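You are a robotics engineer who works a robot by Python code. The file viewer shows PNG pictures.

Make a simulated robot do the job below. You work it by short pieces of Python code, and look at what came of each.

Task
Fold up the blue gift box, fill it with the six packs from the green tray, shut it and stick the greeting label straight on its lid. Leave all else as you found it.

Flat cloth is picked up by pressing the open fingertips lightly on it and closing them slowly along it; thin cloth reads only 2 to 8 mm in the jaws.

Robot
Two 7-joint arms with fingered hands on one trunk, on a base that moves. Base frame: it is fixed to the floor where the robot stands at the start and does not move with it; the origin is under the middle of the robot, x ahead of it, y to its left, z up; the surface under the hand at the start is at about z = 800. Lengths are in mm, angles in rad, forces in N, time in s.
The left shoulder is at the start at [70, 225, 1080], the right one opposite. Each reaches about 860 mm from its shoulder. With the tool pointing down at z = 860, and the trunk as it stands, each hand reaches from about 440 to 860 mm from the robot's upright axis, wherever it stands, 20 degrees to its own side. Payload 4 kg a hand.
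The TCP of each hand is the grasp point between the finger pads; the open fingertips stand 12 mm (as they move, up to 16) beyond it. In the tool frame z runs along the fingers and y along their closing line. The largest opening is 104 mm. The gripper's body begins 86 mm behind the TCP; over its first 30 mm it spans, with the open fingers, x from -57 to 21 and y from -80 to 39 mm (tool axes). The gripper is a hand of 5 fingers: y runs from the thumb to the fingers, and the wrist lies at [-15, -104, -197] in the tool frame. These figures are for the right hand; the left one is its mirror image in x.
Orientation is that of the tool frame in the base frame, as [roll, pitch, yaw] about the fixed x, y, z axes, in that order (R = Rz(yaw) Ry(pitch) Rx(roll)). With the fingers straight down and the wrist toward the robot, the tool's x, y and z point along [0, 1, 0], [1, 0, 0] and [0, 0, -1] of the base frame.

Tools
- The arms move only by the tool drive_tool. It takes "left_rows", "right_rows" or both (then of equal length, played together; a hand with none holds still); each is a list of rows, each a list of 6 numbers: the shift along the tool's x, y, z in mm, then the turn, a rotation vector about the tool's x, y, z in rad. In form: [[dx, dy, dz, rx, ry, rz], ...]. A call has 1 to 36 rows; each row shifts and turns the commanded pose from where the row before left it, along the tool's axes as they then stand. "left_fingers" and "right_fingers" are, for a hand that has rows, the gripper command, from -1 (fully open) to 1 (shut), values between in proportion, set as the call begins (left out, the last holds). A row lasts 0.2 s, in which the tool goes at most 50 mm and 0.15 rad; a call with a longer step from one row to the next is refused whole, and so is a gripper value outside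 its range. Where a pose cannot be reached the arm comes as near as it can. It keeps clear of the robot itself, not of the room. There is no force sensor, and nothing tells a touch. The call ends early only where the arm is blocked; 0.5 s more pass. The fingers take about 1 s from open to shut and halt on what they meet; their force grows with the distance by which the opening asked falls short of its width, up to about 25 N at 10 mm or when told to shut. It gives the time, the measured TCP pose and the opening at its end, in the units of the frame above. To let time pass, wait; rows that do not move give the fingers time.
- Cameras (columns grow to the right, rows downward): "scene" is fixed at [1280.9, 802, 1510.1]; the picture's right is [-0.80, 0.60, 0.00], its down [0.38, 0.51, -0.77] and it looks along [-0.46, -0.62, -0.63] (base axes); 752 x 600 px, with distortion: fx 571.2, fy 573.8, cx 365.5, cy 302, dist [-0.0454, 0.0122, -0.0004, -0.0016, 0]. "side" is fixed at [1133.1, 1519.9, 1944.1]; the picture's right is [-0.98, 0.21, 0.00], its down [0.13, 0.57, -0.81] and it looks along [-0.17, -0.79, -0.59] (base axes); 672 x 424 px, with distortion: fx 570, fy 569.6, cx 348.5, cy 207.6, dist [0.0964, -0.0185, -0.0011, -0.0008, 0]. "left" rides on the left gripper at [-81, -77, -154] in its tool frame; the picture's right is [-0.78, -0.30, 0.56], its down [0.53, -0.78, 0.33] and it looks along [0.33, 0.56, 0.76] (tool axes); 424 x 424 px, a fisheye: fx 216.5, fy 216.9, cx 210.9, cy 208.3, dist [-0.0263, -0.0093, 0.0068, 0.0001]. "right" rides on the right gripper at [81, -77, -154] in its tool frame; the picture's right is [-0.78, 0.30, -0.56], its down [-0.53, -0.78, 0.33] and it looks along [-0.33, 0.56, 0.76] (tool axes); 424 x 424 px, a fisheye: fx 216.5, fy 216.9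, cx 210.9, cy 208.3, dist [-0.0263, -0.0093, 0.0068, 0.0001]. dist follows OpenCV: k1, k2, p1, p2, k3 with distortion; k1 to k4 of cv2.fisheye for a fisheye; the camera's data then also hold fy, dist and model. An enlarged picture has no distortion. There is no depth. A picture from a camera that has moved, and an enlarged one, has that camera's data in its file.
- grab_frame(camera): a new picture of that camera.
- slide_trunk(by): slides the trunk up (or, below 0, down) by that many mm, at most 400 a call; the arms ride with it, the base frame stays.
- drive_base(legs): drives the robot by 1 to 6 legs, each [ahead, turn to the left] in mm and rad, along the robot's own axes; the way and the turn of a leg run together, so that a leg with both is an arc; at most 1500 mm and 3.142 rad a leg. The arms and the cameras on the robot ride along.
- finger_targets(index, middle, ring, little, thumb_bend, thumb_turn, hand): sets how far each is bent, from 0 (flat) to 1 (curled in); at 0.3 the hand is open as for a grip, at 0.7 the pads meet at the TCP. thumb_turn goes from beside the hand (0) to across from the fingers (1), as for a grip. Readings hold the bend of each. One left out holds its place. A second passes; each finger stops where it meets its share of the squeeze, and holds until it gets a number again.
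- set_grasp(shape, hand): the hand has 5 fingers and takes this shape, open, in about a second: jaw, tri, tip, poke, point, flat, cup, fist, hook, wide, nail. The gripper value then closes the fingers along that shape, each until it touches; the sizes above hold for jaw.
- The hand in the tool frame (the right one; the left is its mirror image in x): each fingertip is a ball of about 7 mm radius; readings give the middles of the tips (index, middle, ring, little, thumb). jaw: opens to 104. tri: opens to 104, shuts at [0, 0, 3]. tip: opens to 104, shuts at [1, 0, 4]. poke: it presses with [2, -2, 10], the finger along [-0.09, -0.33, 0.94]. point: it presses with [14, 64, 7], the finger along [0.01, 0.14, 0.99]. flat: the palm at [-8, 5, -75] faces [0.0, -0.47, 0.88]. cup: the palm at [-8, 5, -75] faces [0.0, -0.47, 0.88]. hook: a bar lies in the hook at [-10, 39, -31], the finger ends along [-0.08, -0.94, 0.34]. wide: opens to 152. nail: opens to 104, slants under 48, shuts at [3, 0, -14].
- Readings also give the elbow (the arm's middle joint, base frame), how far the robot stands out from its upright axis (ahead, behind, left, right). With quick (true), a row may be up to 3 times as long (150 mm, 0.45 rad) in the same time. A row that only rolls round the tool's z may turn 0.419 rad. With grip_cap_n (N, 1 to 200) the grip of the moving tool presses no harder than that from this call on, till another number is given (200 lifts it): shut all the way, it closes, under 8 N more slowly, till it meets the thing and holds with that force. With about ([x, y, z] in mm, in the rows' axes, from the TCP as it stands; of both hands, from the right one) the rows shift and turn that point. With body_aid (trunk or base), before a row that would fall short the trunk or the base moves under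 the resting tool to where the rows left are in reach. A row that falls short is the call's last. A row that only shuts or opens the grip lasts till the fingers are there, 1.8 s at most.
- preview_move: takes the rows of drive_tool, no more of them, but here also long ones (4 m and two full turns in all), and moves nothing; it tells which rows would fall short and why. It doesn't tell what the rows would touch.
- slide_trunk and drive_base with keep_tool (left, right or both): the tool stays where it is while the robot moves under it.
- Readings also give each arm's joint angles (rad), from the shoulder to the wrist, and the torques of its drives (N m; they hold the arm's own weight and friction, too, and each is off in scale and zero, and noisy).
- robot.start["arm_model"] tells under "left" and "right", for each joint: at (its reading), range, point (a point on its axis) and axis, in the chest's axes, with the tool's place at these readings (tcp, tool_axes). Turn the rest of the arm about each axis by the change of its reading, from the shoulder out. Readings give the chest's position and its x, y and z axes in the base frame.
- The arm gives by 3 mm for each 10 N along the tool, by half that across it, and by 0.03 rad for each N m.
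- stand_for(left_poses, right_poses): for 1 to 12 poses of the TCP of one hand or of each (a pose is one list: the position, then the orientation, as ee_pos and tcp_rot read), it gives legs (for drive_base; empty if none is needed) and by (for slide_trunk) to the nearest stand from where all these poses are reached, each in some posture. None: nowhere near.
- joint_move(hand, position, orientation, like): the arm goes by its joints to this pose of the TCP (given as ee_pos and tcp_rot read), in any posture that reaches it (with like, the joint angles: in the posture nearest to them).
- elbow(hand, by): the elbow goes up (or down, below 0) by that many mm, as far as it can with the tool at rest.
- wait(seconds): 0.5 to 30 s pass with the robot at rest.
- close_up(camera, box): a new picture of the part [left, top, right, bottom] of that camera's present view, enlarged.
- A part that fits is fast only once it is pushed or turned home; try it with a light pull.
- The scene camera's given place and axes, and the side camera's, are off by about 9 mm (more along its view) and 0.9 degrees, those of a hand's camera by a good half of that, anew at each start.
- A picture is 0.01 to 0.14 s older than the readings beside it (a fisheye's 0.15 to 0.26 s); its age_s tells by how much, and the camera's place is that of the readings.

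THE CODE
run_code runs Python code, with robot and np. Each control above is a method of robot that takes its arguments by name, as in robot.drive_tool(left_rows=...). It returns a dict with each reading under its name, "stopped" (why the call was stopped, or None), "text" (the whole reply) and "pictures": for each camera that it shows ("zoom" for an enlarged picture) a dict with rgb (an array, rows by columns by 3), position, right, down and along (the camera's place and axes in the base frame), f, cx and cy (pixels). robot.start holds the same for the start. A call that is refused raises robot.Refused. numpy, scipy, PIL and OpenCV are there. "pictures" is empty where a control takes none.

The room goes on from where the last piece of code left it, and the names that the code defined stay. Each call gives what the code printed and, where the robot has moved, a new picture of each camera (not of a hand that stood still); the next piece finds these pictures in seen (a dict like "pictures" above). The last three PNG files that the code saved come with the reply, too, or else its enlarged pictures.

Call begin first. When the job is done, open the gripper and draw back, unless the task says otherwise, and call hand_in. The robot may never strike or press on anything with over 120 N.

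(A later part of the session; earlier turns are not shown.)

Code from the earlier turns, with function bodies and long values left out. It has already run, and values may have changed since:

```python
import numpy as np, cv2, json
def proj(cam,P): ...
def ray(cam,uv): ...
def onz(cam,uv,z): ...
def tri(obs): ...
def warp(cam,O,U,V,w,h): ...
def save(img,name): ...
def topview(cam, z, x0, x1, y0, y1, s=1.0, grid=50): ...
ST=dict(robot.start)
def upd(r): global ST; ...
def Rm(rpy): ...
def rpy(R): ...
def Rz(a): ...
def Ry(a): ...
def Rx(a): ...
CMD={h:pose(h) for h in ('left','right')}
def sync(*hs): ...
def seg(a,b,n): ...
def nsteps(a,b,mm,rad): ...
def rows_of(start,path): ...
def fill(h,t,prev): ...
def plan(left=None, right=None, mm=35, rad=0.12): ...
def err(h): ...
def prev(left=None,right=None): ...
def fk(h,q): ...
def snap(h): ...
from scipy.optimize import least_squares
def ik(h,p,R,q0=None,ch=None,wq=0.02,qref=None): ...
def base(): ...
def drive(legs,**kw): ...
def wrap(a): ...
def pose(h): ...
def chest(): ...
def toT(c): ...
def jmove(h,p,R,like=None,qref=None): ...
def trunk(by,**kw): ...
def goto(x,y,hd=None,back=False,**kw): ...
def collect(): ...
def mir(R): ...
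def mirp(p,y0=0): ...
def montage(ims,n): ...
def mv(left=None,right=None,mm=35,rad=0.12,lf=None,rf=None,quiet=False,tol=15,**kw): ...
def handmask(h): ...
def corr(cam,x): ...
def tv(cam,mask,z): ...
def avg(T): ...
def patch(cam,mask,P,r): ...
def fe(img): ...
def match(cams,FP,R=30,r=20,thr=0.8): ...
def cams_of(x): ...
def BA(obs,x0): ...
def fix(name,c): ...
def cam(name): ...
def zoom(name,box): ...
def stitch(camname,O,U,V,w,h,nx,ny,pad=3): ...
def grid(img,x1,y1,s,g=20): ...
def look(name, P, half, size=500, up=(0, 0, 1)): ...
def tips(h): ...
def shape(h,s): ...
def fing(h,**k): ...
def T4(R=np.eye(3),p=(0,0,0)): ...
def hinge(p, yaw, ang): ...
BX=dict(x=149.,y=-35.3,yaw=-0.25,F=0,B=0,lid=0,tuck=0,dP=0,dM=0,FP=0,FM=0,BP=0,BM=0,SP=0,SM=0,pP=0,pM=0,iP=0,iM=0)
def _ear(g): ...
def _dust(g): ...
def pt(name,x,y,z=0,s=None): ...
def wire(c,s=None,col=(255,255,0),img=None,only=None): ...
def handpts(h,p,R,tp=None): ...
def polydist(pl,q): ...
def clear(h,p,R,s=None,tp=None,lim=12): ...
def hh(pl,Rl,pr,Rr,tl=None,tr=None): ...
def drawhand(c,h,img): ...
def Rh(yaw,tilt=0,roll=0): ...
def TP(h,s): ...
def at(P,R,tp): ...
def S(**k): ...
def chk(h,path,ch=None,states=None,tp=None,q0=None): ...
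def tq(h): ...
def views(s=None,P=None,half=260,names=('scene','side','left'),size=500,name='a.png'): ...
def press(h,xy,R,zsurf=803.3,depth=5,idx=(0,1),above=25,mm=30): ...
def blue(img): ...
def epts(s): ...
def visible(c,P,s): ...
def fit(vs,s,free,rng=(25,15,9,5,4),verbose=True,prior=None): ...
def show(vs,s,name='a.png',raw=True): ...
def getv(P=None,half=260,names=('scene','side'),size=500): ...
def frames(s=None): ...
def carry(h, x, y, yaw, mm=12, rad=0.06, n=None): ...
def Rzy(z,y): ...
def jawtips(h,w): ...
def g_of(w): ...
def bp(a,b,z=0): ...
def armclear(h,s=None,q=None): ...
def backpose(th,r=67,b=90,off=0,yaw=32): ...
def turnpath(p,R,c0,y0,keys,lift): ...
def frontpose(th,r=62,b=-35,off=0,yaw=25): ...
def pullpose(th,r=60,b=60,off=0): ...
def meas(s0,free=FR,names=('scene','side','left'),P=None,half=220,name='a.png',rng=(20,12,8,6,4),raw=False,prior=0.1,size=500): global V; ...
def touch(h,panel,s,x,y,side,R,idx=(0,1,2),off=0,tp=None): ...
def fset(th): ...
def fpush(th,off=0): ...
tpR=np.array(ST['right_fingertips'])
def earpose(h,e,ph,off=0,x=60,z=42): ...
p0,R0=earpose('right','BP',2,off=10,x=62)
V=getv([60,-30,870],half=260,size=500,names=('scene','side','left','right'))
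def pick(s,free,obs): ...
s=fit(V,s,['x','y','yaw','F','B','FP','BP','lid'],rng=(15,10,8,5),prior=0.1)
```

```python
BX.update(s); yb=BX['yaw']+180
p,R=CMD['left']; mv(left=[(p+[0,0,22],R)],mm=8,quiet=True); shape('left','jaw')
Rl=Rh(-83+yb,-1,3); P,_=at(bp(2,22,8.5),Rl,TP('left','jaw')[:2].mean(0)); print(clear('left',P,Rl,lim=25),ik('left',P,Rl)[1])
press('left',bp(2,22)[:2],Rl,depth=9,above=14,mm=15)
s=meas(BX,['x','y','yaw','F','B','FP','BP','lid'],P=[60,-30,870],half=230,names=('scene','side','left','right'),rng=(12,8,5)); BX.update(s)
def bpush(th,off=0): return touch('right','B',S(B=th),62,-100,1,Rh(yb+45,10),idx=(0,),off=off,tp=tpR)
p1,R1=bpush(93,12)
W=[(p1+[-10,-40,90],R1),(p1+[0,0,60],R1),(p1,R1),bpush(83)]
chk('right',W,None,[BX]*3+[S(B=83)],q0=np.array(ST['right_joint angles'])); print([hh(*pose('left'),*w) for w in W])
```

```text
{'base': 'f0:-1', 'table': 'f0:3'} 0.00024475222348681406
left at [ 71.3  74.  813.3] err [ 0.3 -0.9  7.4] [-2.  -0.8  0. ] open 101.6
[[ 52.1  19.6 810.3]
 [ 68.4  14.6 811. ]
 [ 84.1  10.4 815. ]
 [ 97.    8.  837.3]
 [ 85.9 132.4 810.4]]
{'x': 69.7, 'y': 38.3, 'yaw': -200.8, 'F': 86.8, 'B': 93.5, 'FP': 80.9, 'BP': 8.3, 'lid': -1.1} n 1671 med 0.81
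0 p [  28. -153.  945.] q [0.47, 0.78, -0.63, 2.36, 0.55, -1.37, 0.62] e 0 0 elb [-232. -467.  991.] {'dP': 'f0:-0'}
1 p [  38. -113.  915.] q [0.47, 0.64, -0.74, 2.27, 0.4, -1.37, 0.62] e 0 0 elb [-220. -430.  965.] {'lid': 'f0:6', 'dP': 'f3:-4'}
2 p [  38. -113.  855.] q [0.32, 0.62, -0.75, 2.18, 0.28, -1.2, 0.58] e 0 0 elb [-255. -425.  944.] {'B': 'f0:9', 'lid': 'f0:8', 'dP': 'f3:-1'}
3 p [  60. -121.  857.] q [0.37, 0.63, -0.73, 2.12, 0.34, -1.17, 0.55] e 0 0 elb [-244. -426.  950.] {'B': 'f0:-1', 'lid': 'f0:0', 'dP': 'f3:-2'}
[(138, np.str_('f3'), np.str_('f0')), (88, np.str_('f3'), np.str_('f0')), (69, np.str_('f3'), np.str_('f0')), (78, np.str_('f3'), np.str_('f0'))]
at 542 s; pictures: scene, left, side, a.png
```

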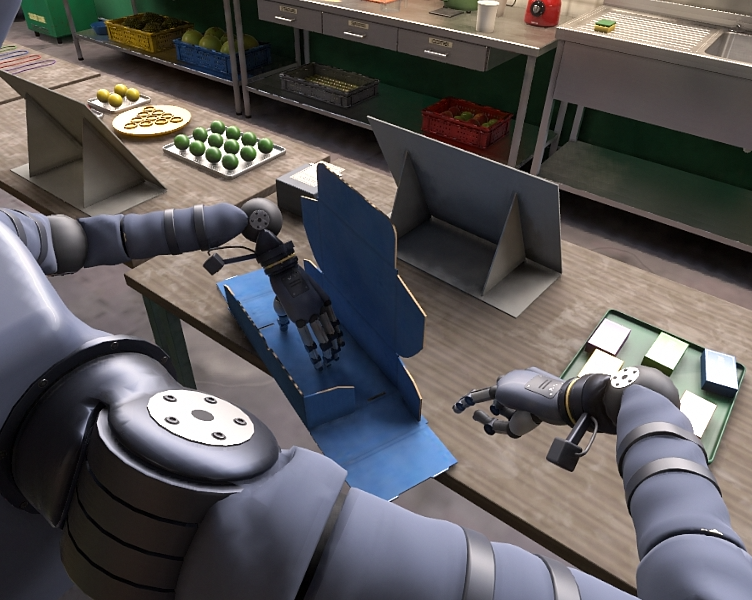

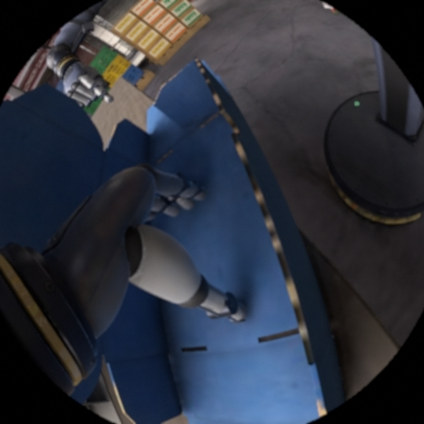

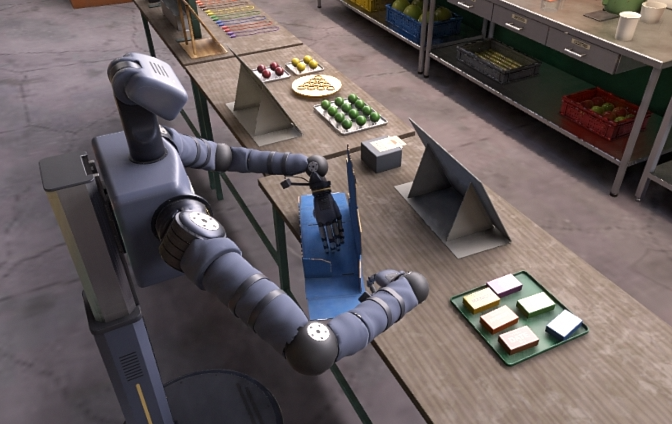

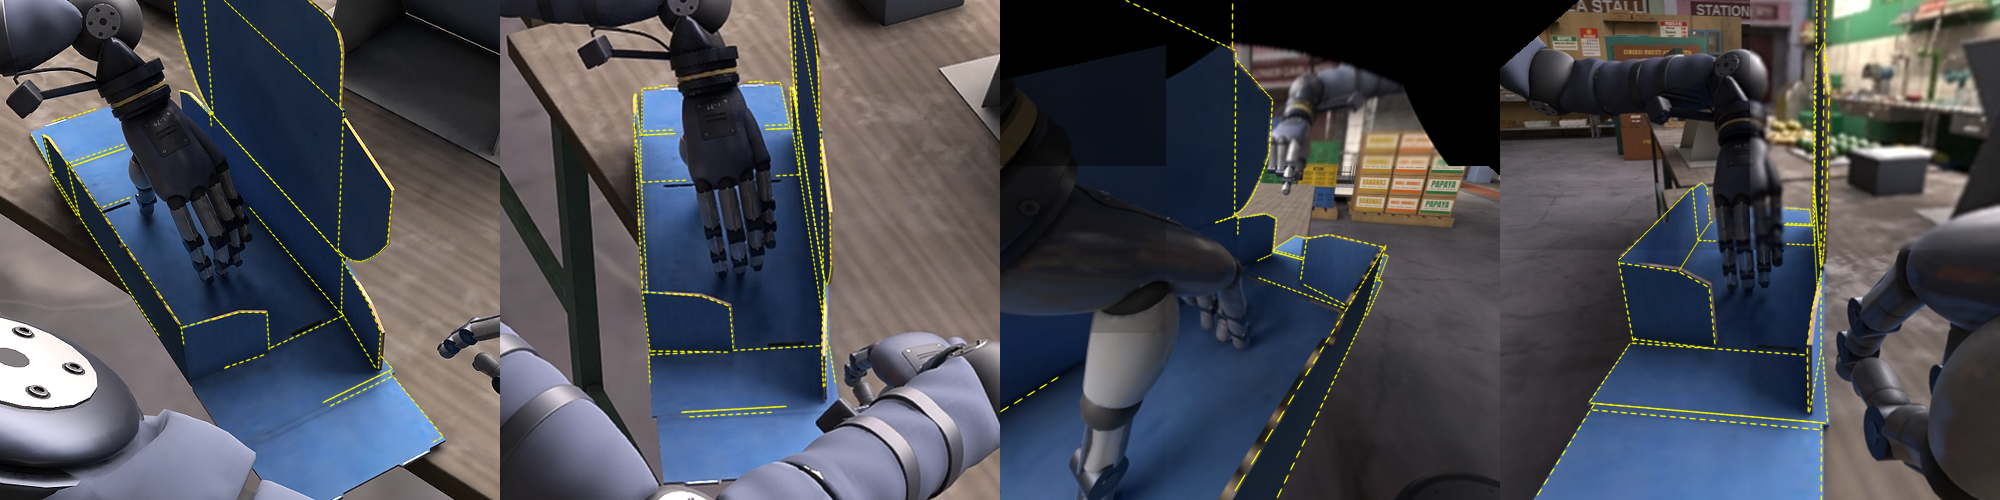

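```python
def lpush(th,off=0): return touch('right','lid',S(B=th,lid=0),60,-95,1,Rh(yb+40,35),idx=(0,),off=off,tp=tpR)
p1,R1=lpush(93.5,12)
W=[([-10,-320,930],Rh(55,25)),(p1+[-40,-60,0],R1),(p1,R1)]
chk('right',plan(right=W,mm=60,rad=0.4)['right'],q0=np.array(ST['right_joint angles'])); print(hh(*pose('left'),*W[-1]),clear('right',*lpush(80),S(B=80,lid=0)))
```

```text
0 p [  25. -310.  905.] q [0.07, 0.78, 0.13, 1.83, 1.63, -1.39, -1.01] e 0 0 elb [-321. -480.  971.] {}
1 p [ -10. -320.  930.] q [-0.16, 0.61, 0.46, 2.03, 1.59, -1.38, -0.89] e 0 0 elb [-381. -441.  936.] {}
2 p [  -6. -266.  922.] q [-0.34, 0.66, 0.3, 2.24, 1.37, -0.94, -0.64] e 0 0 elb [-424. -452.  952.] {}
3 p [  -3. -212.  914.] q [-0.38, 0.84, -0.05, 2.38, 0.61, -0.55, 0.13] e 0 0 elb [-420. -490.  988.] {}
4 p [   1. -159.  907.] q [-0.34, 0.45, -0.25, 2.43, 0.04, -0.72, 0.3] e 0 0 elb [-438. -386.  913.] {}
5 p [  21. -129.  907.] q [-0.2, 0.43, -0.39, 2.37, -0.07, -0.79, 0.39] e 0 0 elb [-400. -376.  900.] {}
6 p [ 41. -99. 907.] q [-0.08, 0.39, -0.5, 2.3, -0.16, -0.84, 0.47] e 0 0 elb [-363. -363.  892.] {}
(92, np.str_('f3'), np.str_('f0')) {'lid': 'f0:-0'}
at 542 s; pictures: none, as the robot has not moved
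```

```python
c=dict(CMD); drive([[-70,0]],keep_tool='both'); CMD['left']=c['left']; print(err('left'),ST['left_joint angles'])
mv(right=W); print(ST['right_joint angles'])
mv(right=[lpush(t) for t in (92,86,80)],mm=6); mv(right=[lpush(90,10),(p1+[-40,-60,0],R1)],mm=12)
s=meas(S(B=85,lid=-2),['x','y','yaw','F','B','FP','BP','lid'],P=[60,-30,900],half=230,names=('scene','side','left','right'),rng=(20,12,8,5))
```

```text
base [-499.  -22.] 0.6 odo [1442.6, 402.3, -2.878] out [651.0, 270.0, 420.0, 560.0]
(array([ 1.6, -0.3,  7.7]), array([-2.1, -0.8, -0.1])) [0.925, 0.401, -0.962, 1.119, 1.539, -1.339, -1.391]
right at [ 42.7 -98.4 904.2] err [ 1.6  0.3 -2.3] [ 0.   0.1 -0.2] open 0.2
[0.045, 0.197, -0.367, 2.105, 0.03, -0.826, 0.185]
right at [  85.5 -113.7  907.7] err [2.7 0.8 0.3] [ 0.   0.1 -0.1] open 96.0
right at [   3.5 -157.   905.8] err [ 2.3  1.7 -0.7] [ 0.   0.1 -0.2] open 0.0
{'x': 68.6, 'y': 36.5, 'yaw': -200.8, 'F': 86.7, 'B': 86.3, 'FP': 80.6, 'BP': 6.0, 'lid': -0.4} n 1444 med 0.78
at 553 s; pictures: scene, right, side, a.png
```

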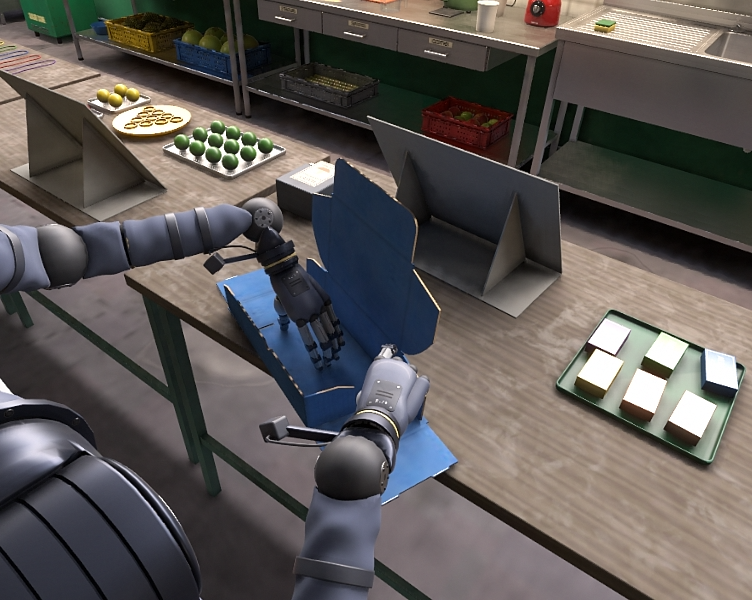

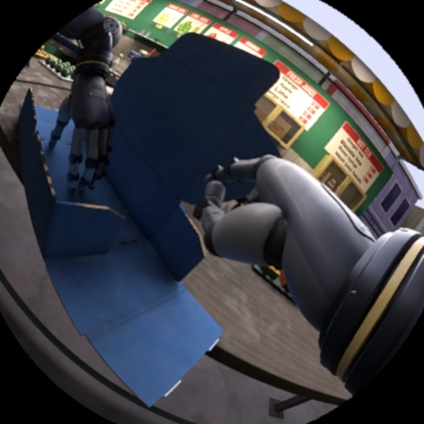

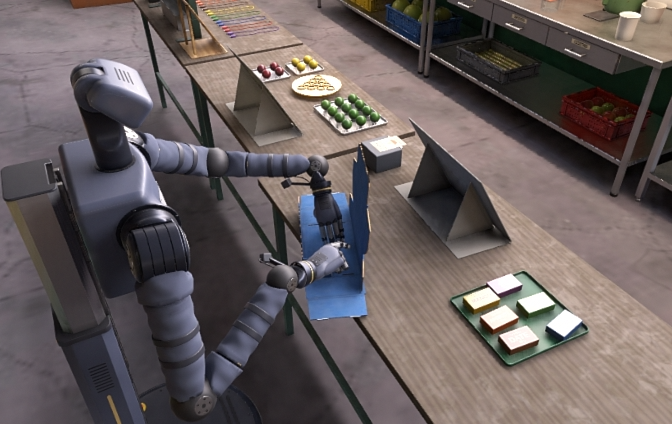

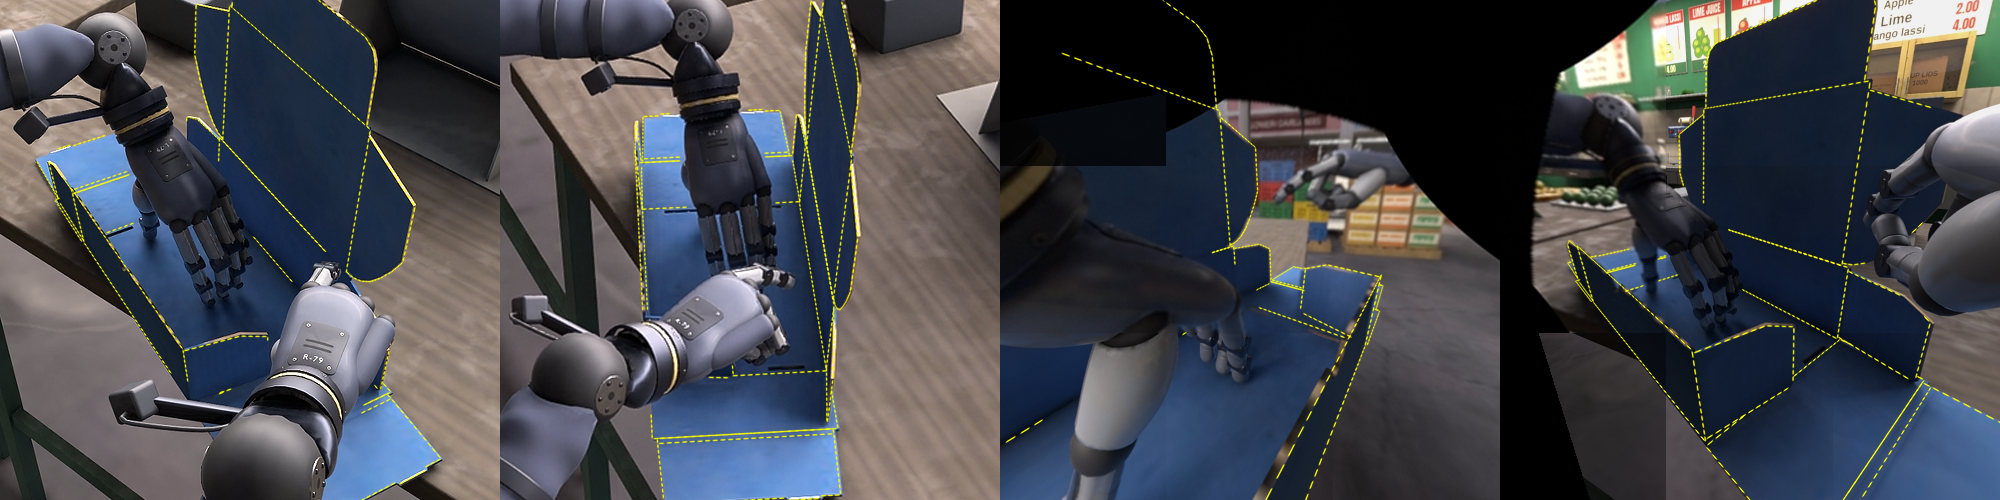

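```python
BX.update(s)
def earpose(h,e,ph,off=0,x=63,z=22,y0=92):
    g=1 if h=='right' else -1; yb=BX['yaw']+180
    yaw=np.interp(ph,[0,60,125],[38,65,95]) if e[0]=='F' else np.interp(ph,[0,40,125],[y0,92,72])
    sg={'FP':-1,'FM':1,'BP':1,'BM':-1}[e]
    return touch(h,e,S(**{e:ph}),x,z*sg,-1,Rh(g*yaw+yb,8),idx=(0,),off=off,tp=tpR if h=='right' else tpL)
p0,R0=earpose('right','BP',6,off=9); bb=frames()['base'][:3,1]
W=[([-20,-300,890],Rh(55,15)),(p0+bb*60+[0,0,15],R0),(p0+bb*35,R0),(p0,R0)]
chk('right',plan(right=W,mm=60,rad=0.4)['right'],q0=np.array(ST['right_joint angles']))
mv(right=W,mm=25)
mv(right=[earpose('right','BP',t) for t in (6,18,30,45)],mm=7)
s=meas(S(BP=42),['x','y','yaw','F','B','FP','BP'],P=[40,-100,850],half=160,names=('scene','side','left','right'),rng=(20,12,8,5))
```

```text
0 p [  -6. -206.  901.] q [0.0, 0.89, -0.33, 2.2, 0.58, -0.62, 0.26] e 0 0 elb [-405. -498.  987.] {}
1 p [ -13. -253.  896.] q [0.12, 1.17, -0.44, 2.07, 1.26, -0.5, -0.24] e 0 0 elb [-388. -547. 1068.] {}
2 p [ -20. -300.  890.] q [0.06, 0.88, -0.01, 1.89, 1.51, -1.12, -0.76] e 0 0 elb [-392. -499.  990.] {}
3 p [  20. -296.  861.] q [0.32, 0.82, -0.24, 1.64, 1.53, -1.21, -0.94] e 0 0 elb [-334. -483.  989.] {}
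4 p [  60. -293.  833.] q [0.54, 0.7, -0.37, 1.35, 1.49, -1.34, -1.14] e 0 0 elb [-276. -452.  989.] {}
5 p [  69. -269.  818.] q [0.56, 0.65, -0.42, 1.32, 1.46, -1.3, -1.14] e 0 0 elb [-267. -438.  983.] {}
6 p [  82. -237.  818.] q [0.61, 0.6, -0.48, 1.3, 1.42, -1.27, -1.09] e 0 0 elb [-251. -423.  982.] {'BP': 'f0:8'}
right at [  83.4 -236.   815.9] err [ 1.8  0.7 -1.7] [-0.1  0.3 -0.4] open 0.0
right at [  41.9 -203.8  818.8] err [ 2.6  2.3 -2. ] [-0.   0.1 -0.1] open 0.0
{'x': 62.8, 'y': 46.5, 'yaw': -202.0, 'F': 88.8, 'B': 86.0, 'FP': 82.2, 'BP': 28.1} n 472 med 0.83
at 559 s; pictures: scene, right, side, a.png
```

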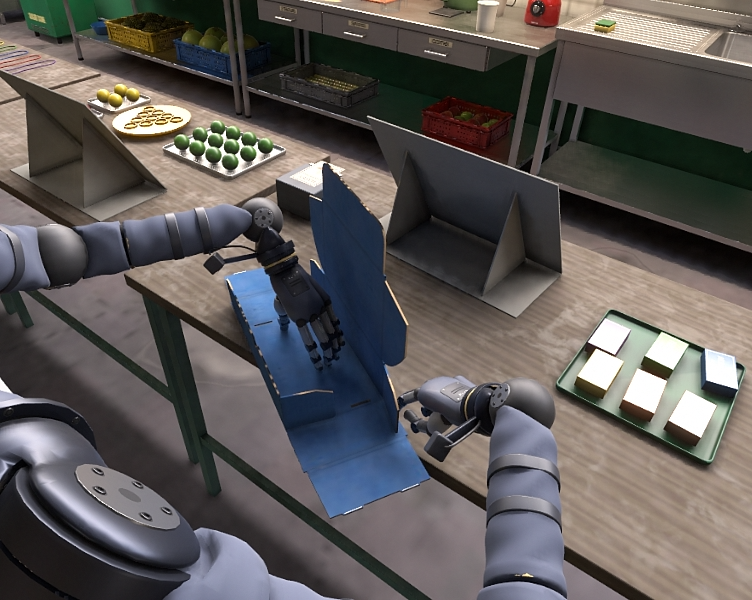

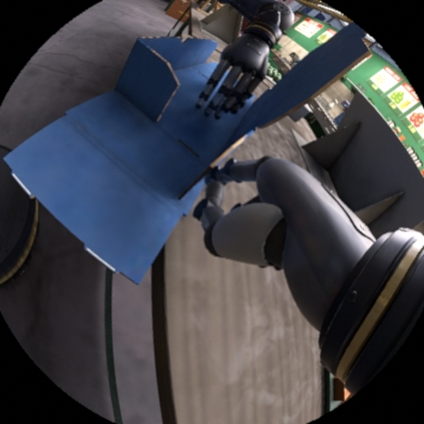

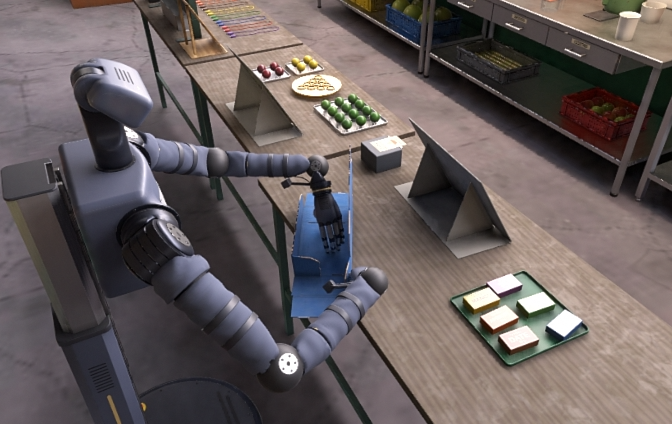

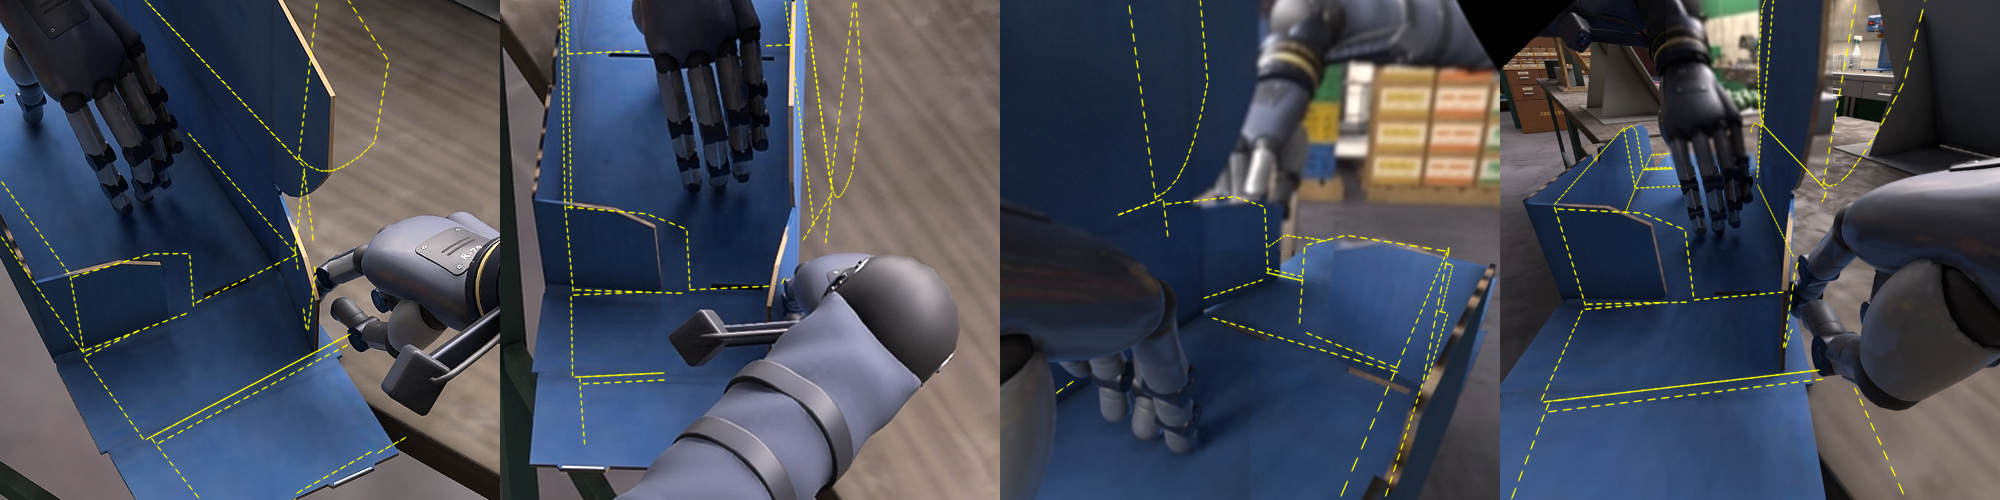

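```python
V=getv([40,0,870],half=260,size=500,names=('scene','side','left','right'))
s=fit(V,S(x=62,y=48,yaw=-208,BP=20,B=88),['x','y','yaw','F','B','FP','BP','lid'],rng=(20,12,8,5),prior=0.1); show(V,s,'b.png',raw=False)
Pe=pt('BP',60,15,0,s)
save(np.hstack([look(n,Pe,55,500)['rgb'] for n in('scene','right','left')]),'a.png'); print(err('left'),tips('left'),ST['left_bend'],ST['left_joint torques'],ST['right_joint torques'],ST['right_fingertips'])
```

```text
{'x': 56.7, 'y': 47.3, 'yaw': -207.7, 'F': 88.0, 'B': 92.9, 'FP': 83.0, 'BP': 9.0, 'lid': -3.2} n 1859 med 0.82
(array([ 2.1, -0.2,  7.3]), array([-2.1, -0.8, -0.1])) [[ 53.8  20.3 810.3]
 [ 68.9  13.8 810.6]
 [ 85.8  11.1 814.9]
 [ 98.6   8.6 837.2]
 [ 88.4 133.2 811.6]] [0.31, 0.3, 0.3, 0.3, 0.3, 0.97] [17.48, 1.91, 6.61, 6.01, 0.89, 0.08, -0.01] [11.74, 4.91, 4.64, 4.49, 0.66, 0.55, 0.06] [[13.8, 62.1, 1.1], [-10.2, -6.7, -56.8], [-25.1, -9.7, -61.5], [-37.8, -9.0, -67.4], [18.1, 31.2, -26.5]]
at 559 s; pictures: b.png, a.png
```

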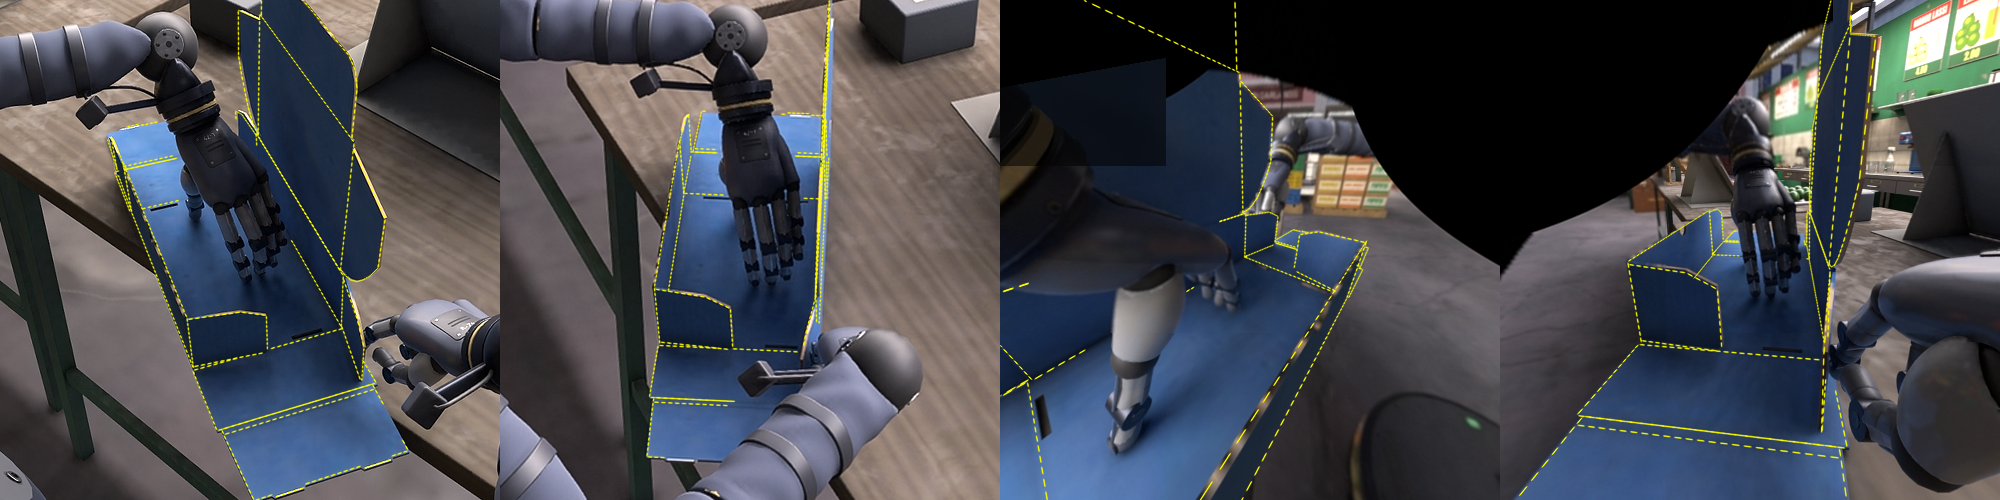

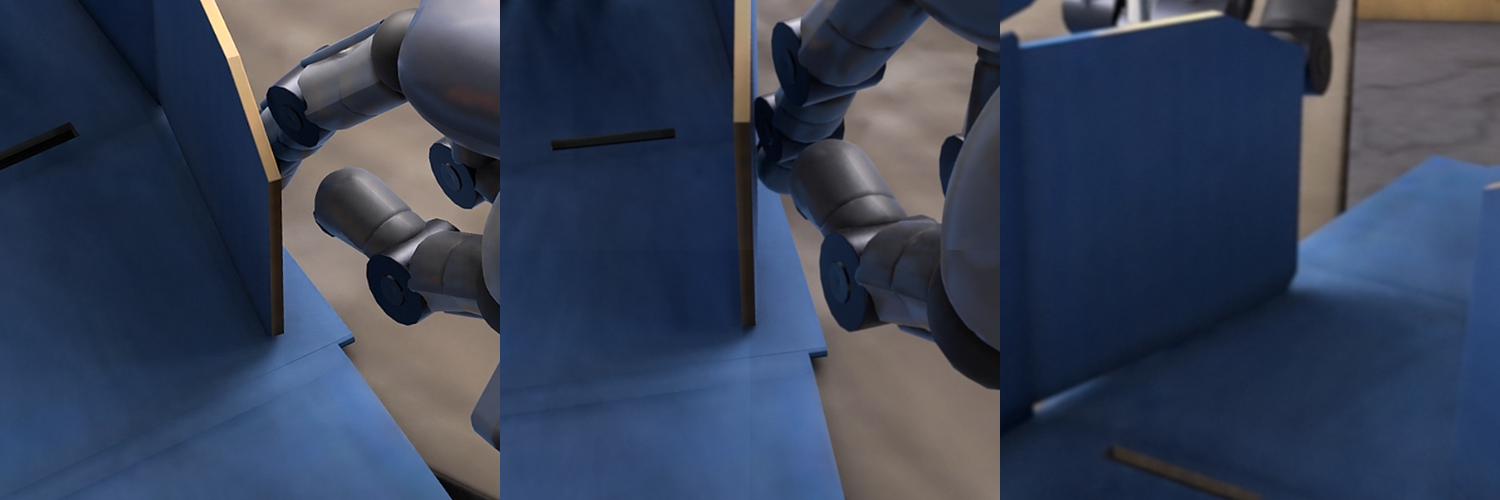

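```python
BX.update(s); yb=BX['yaw']+180; bb=frames()['base'][:3,1]; aa=frames()['base'][:3,0]
p,R=CMD['right']; mv(right=[(p-aa*12,R),(p-aa*15+bb*70+[0,0,20],R)],mm=15,quiet=True)
tpL=TP('left','jaw')
def backstop(h,b,th=88,z=8.5,rel=-10,tilt=-14,s=None):
    s=s or BX; g=1 if h=='left' else -1; tp=np.array(ST[h+'_fingertips'])
    R=Rh(s['yaw']+180+g*rel,tilt,g*2); P,_=at(pt('base',-70,b,z,s),R,tp[:2].mean(0))
    H,r,lab=handpts(h,P,R,tp); T=frames(dict(s,B=th))['B']; d=(H-T[:3,3])@T[:3,2]-r-1.5; k=d.argmin()
    return P-T[:3,2]*d[k],R,lab[k],H[k][2]
s2=S(x=95,y=30,yaw=-197,B=88,lid=0,BP=118)
for rel,tl in ((0,-14),(-10,-14),(-20,-10),(0,-20)):
    P,R,l,zz=backstop('left',45,rel=rel,tilt=tl,s=s2); q=ik('left',P,R)
    sv=dict(BX); BX.update(s2); w=earpose('right','BP',118); BX.update(sv)
    print(rel,tl,P,l,round(zz),np.round(q[0],2).tolist(),round(q[1]),clear('left',P,R,s2,lim=15),hh(P,R,*w))
```

```text
0 -14 [ 88.8 -17.6 829.5] f3 851 [0.9, 0.14, -1.0, 1.3, 0.56, -1.43, 0.57] 0 {'base': 'f1:-0', 'B': 'f3:0', 'lid': 'f3:3', 'table': 'f1:4'} (49, np.str_('palm'), np.str_('f0'))
-10 -14 [ 85.7  -6.4 829.7] f3 851 [0.9, 0.19, -1.0, 1.33, 0.64, -1.38, 0.39] 0 {'base': 'f1:-0', 'B': 'f3:-0', 'lid': 'f3:3', 'table': 'f1:4'} (44, np.str_('f0'), np.str_('f0'))
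-20 -10 [ 86.2   3.8 825.9] f3 851 [0.87, 0.26, -0.99, 1.39, 0.7, -1.28, 0.2] 0 {'base': 'f1:0', 'B': 'f3:-0', 'lid': 'f3:5', 'table': 'f1:4'} (40, np.str_('f0'), np.str_('f0'))
0 -20 [ 86.9 -17.  835.4] f3 850 [0.96, 0.1, -1.01, 1.2, 0.64, -1.49, 0.53] 0 {'base': 'f1:-0', 'B': 'f3:-0', 'lid': 'f3:0', 'table': 'f1:4'} (50, np.str_('f0'), np.str_('f0'))
at 560 s; pictures: scene, right, side
```

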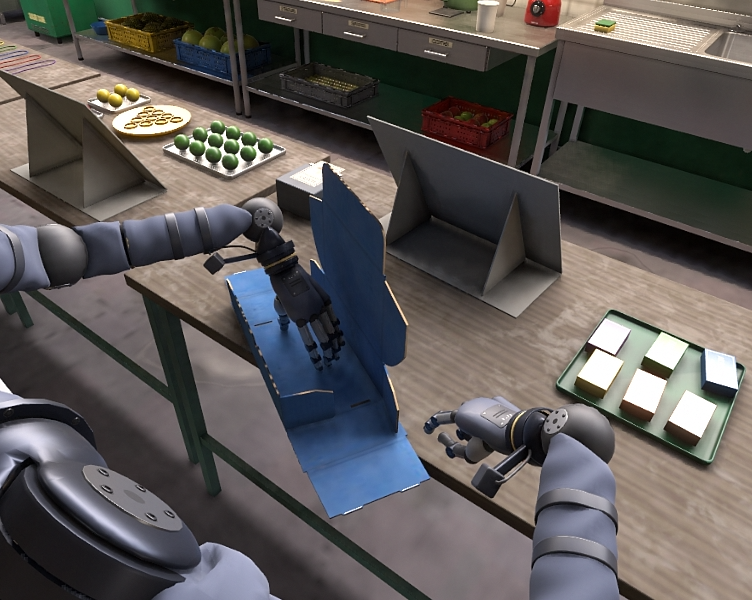

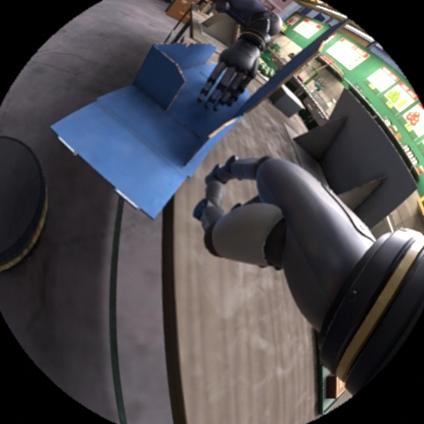

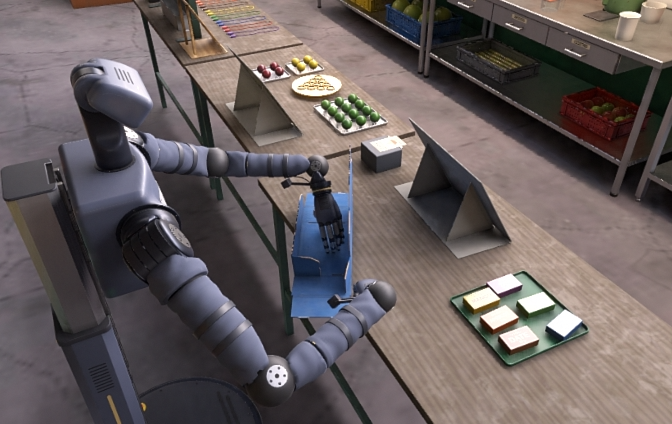

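```python
p,R=CMD['left']; mv(left=[(p+[0,0,25],R)],mm=8,quiet=True); shape('left','jaw')
P1,R1,_,_=backstop('left',45,th=90,z=14,rel=-8,tilt=-12)
W=[(P1+aa*18+[0,0,15],R1),(P1+aa*6,R1)]
chk('left',plan(left=W,mm=25,rad=0.25)['left'],q0=np.array(ST['left_joint angles']))
```

```text
0 p [ 62.  64. 834.] q [0.82, 0.38, -0.8, 1.32, 1.27, -1.38, -1.01] e 0 0 elb [-194.  316. 1000.] {'B': 'f3:7', 'lid': 'f3:8'}
1 p [ 52.  53. 838.] q [0.81, 0.42, -0.87, 1.46, 1.16, -1.3, -0.65] e 0 0 elb [-200.  327. 1000.] {'B': 'f3:3', 'lid': 'f3:4'}
2 p [ 43.  42. 841.] q [0.81, 0.43, -0.93, 1.57, 1.01, -1.28, -0.29] e 0 0 elb [-201.  330. 1000.] {'B': 'f3:3', 'lid': 'f3:4'}
3 p [ 34.  31. 844.] q [0.81, 0.41, -0.97, 1.64, 0.85, -1.33, 0.05] e 0 0 elb [-200.  324.  998.] {'F': 'th:6', 'B': 'f3:6', 'lid': 'f3:7'}
4 p [ 24.  20. 848.] q [0.81, 0.37, -0.99, 1.69, 0.69, -1.44, 0.35] e 0 0 elb [-196.  309.  993.] {'F': 'th:-0'}
5 p [ 35.  14. 833.] q [0.81, 0.34, -1.0, 1.62, 0.68, -1.4, 0.33] e 0 0 elb [-195.  300.  990.] {'base': 'f1:5', 'F': 'th:11', 'B': 'f3:3', 'lid': 'f3:5', 'table': 'f1:9'}
at 562 s; pictures: scene, left, side
```

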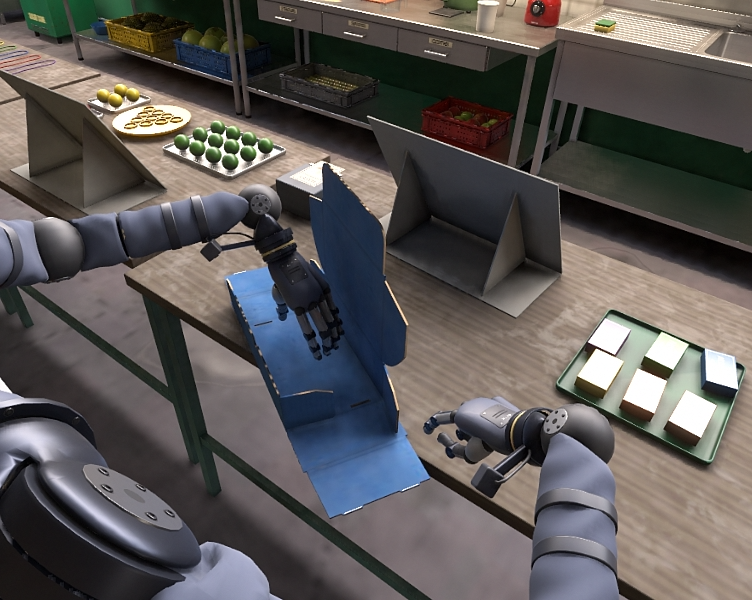

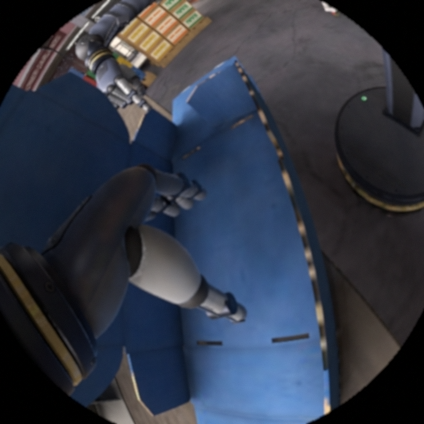

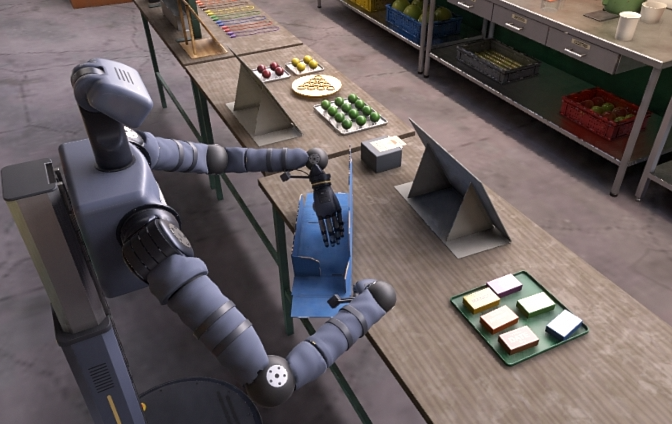

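```python
p,R=CMD['left']
W=[(p+aa*12+[0,0,65],R),(P1+aa*20+[0,0,65],R1),(P1+aa*8+[0,0,40],R1),(P1+aa*6,R1)]
mv(left=W,mm=20)
Wt=turnpath(P1,R1,(BX['x'],BX['y']),BX['yaw'],[(BX['x']+3,BX['y']-1,BX['yaw']),(75,38,-203),(95,30,-198)],0)
mv(left=Wt,mm=5,rad=0.03)
s=meas(S(x=95,y=30,yaw=-199,B=88,BP=9),['x','y','yaw','F','B','FP','BP','lid'],P=[80,10,870],half=250,names=('scene','side','left','right'),rng=(30,20,12,8,5))
```

```text
left at [ 36.9  14.5 840.9] err [2.1 0.2 8.1] [-1.9 -0.7 -0.1] open 101.6
left at [ 86.5  -7.5 841.5] err [1.9 0.6 8.7] [-2.1 -0.9 -0.1] open 101.7
{'x': 91.6, 'y': 29.3, 'yaw': -200.1, 'F': 87.3, 'B': 85.6, 'FP': 80.8, 'BP': 6.8, 'lid': -0.9} n 1464 med 0.68
at 570 s; pictures: scene, left, side, a.png
```

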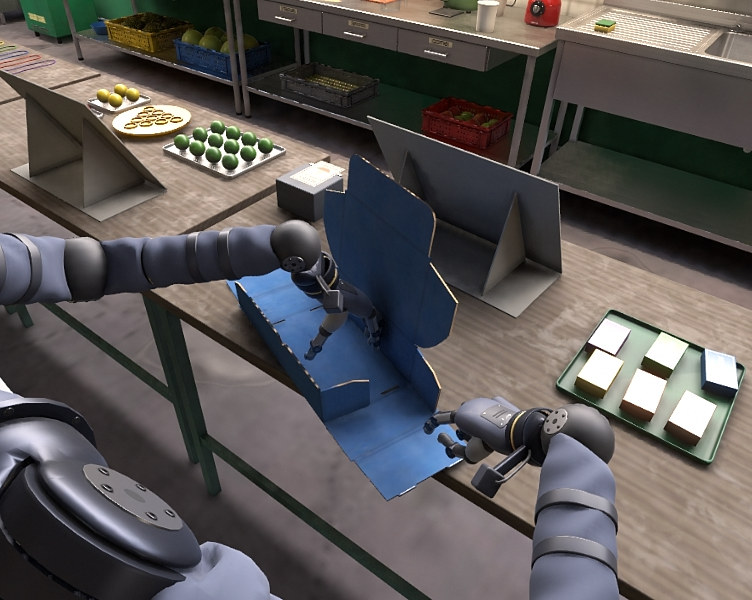

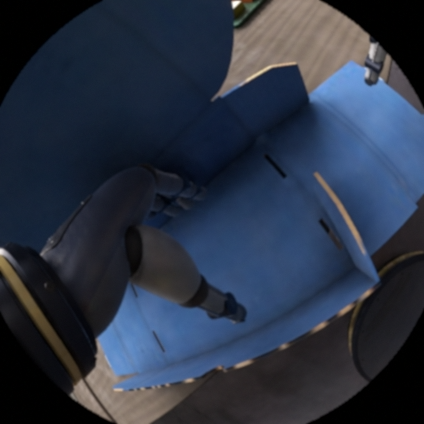

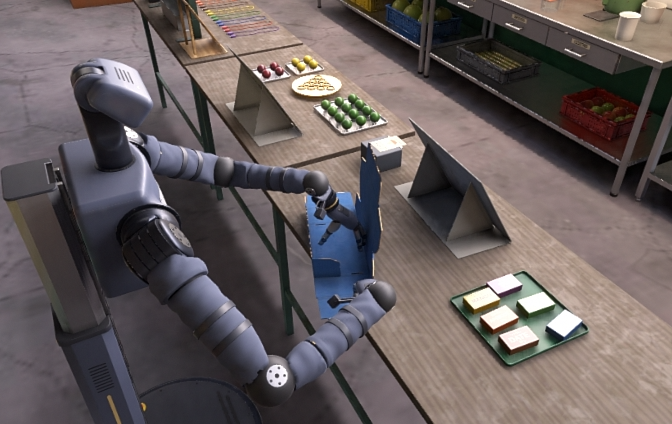

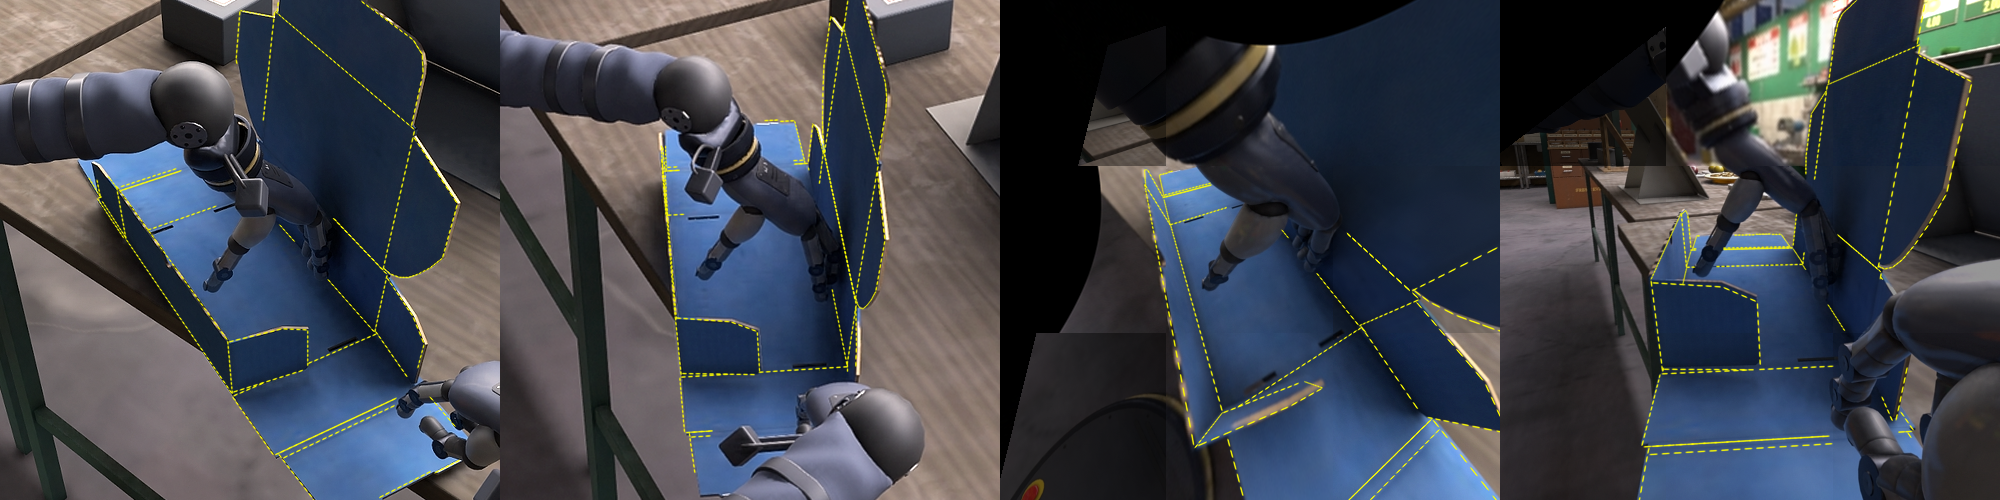

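```python
BX.update(s); sync(); yb=BX['yaw']+180; bb=frames()['base'][:3,1]; aa=frames()['base'][:3,0]
def down(h,depth=6,z=803.3,idx=(0,1,2)):
    dz=tips(h)[list(idx),2].min()-7-z; p,R=CMD[h]; t0=tq(h)
    mv(**{h:[(p-[0,0,dz+depth],R)]},mm=6); print('dtq',np.round(tq(h)-t0,1),'tipz',tips(h)[:,2])
down('left',7)
p0,R0=earpose('right','BP',6,off=9,z=30)
W=[(p0+bb*45+[0,0,10],R0),(p0+bb*35,R0),(p0,R0)]
chk('right',plan(right=W,mm=40,rad=0.4)['right'],q0=np.array(ST['right_joint angles']))
mv(right=W,mm=20)
mv(right=[earpose('right','BP',t,z=30) for t in (6,18,30,45)],mm=7)
s=meas(S(BP=42),['x','y','yaw','F','B','FP','BP'],P=[70,-100,850],half=160,names=('scene','side','left','right'),rng=(20,12,8,5))
```

```text
left at [ 87.4  -7.  821.5] err [0.9 0.5 4.3] [-0.5 -1.2  0.1] open 100.5
dtq [-6.5  1.1 -3.3 -1.8  0.7 -0.6  0. ] tipz [809.2 809.5 811.5 832.7 830.2]
0 p [  57. -280.  838.] q [0.54, 0.7, -0.39, 1.39, 1.48, -1.32, -1.09] e 0 0 elb [-278. -451.  989.] {}
1 p [  93. -286.  835.] q [0.67, 0.62, -0.41, 1.18, 1.46, -1.37, -1.2] e 0 0 elb [-243. -429.  997.] {}
2 p [  97. -277.  825.] q [0.67, 0.6, -0.42, 1.15, 1.45, -1.35, -1.21] e 0 0 elb [-240. -422.  994.] {}
3 p [ 109. -244.  825.] q [0.71, 0.54, -0.47, 1.14, 1.42, -1.32, -1.17] e 0 0 elb [-226. -406.  993.] {'BP': 'f0:7'}
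right at [ 108.9 -244.3  825.4] err [ 0.2 -0.3 -0.1] [-0.1 -0.2  0.1] open 96.2
right at [  67.8 -215.2  828.5] err [ 1.8 -1.3 -0.7] [ 0.3 -0.1 -0.3] open 0.0
{'x': 95.1, 'y': 27.7, 'yaw': -200.0, 'F': 87.0, 'B': 87.7, 'FP': 80.1, 'BP': 47.0} n 939 med 0.83
at 576 s; pictures: scene, right, left, side, a.png
```

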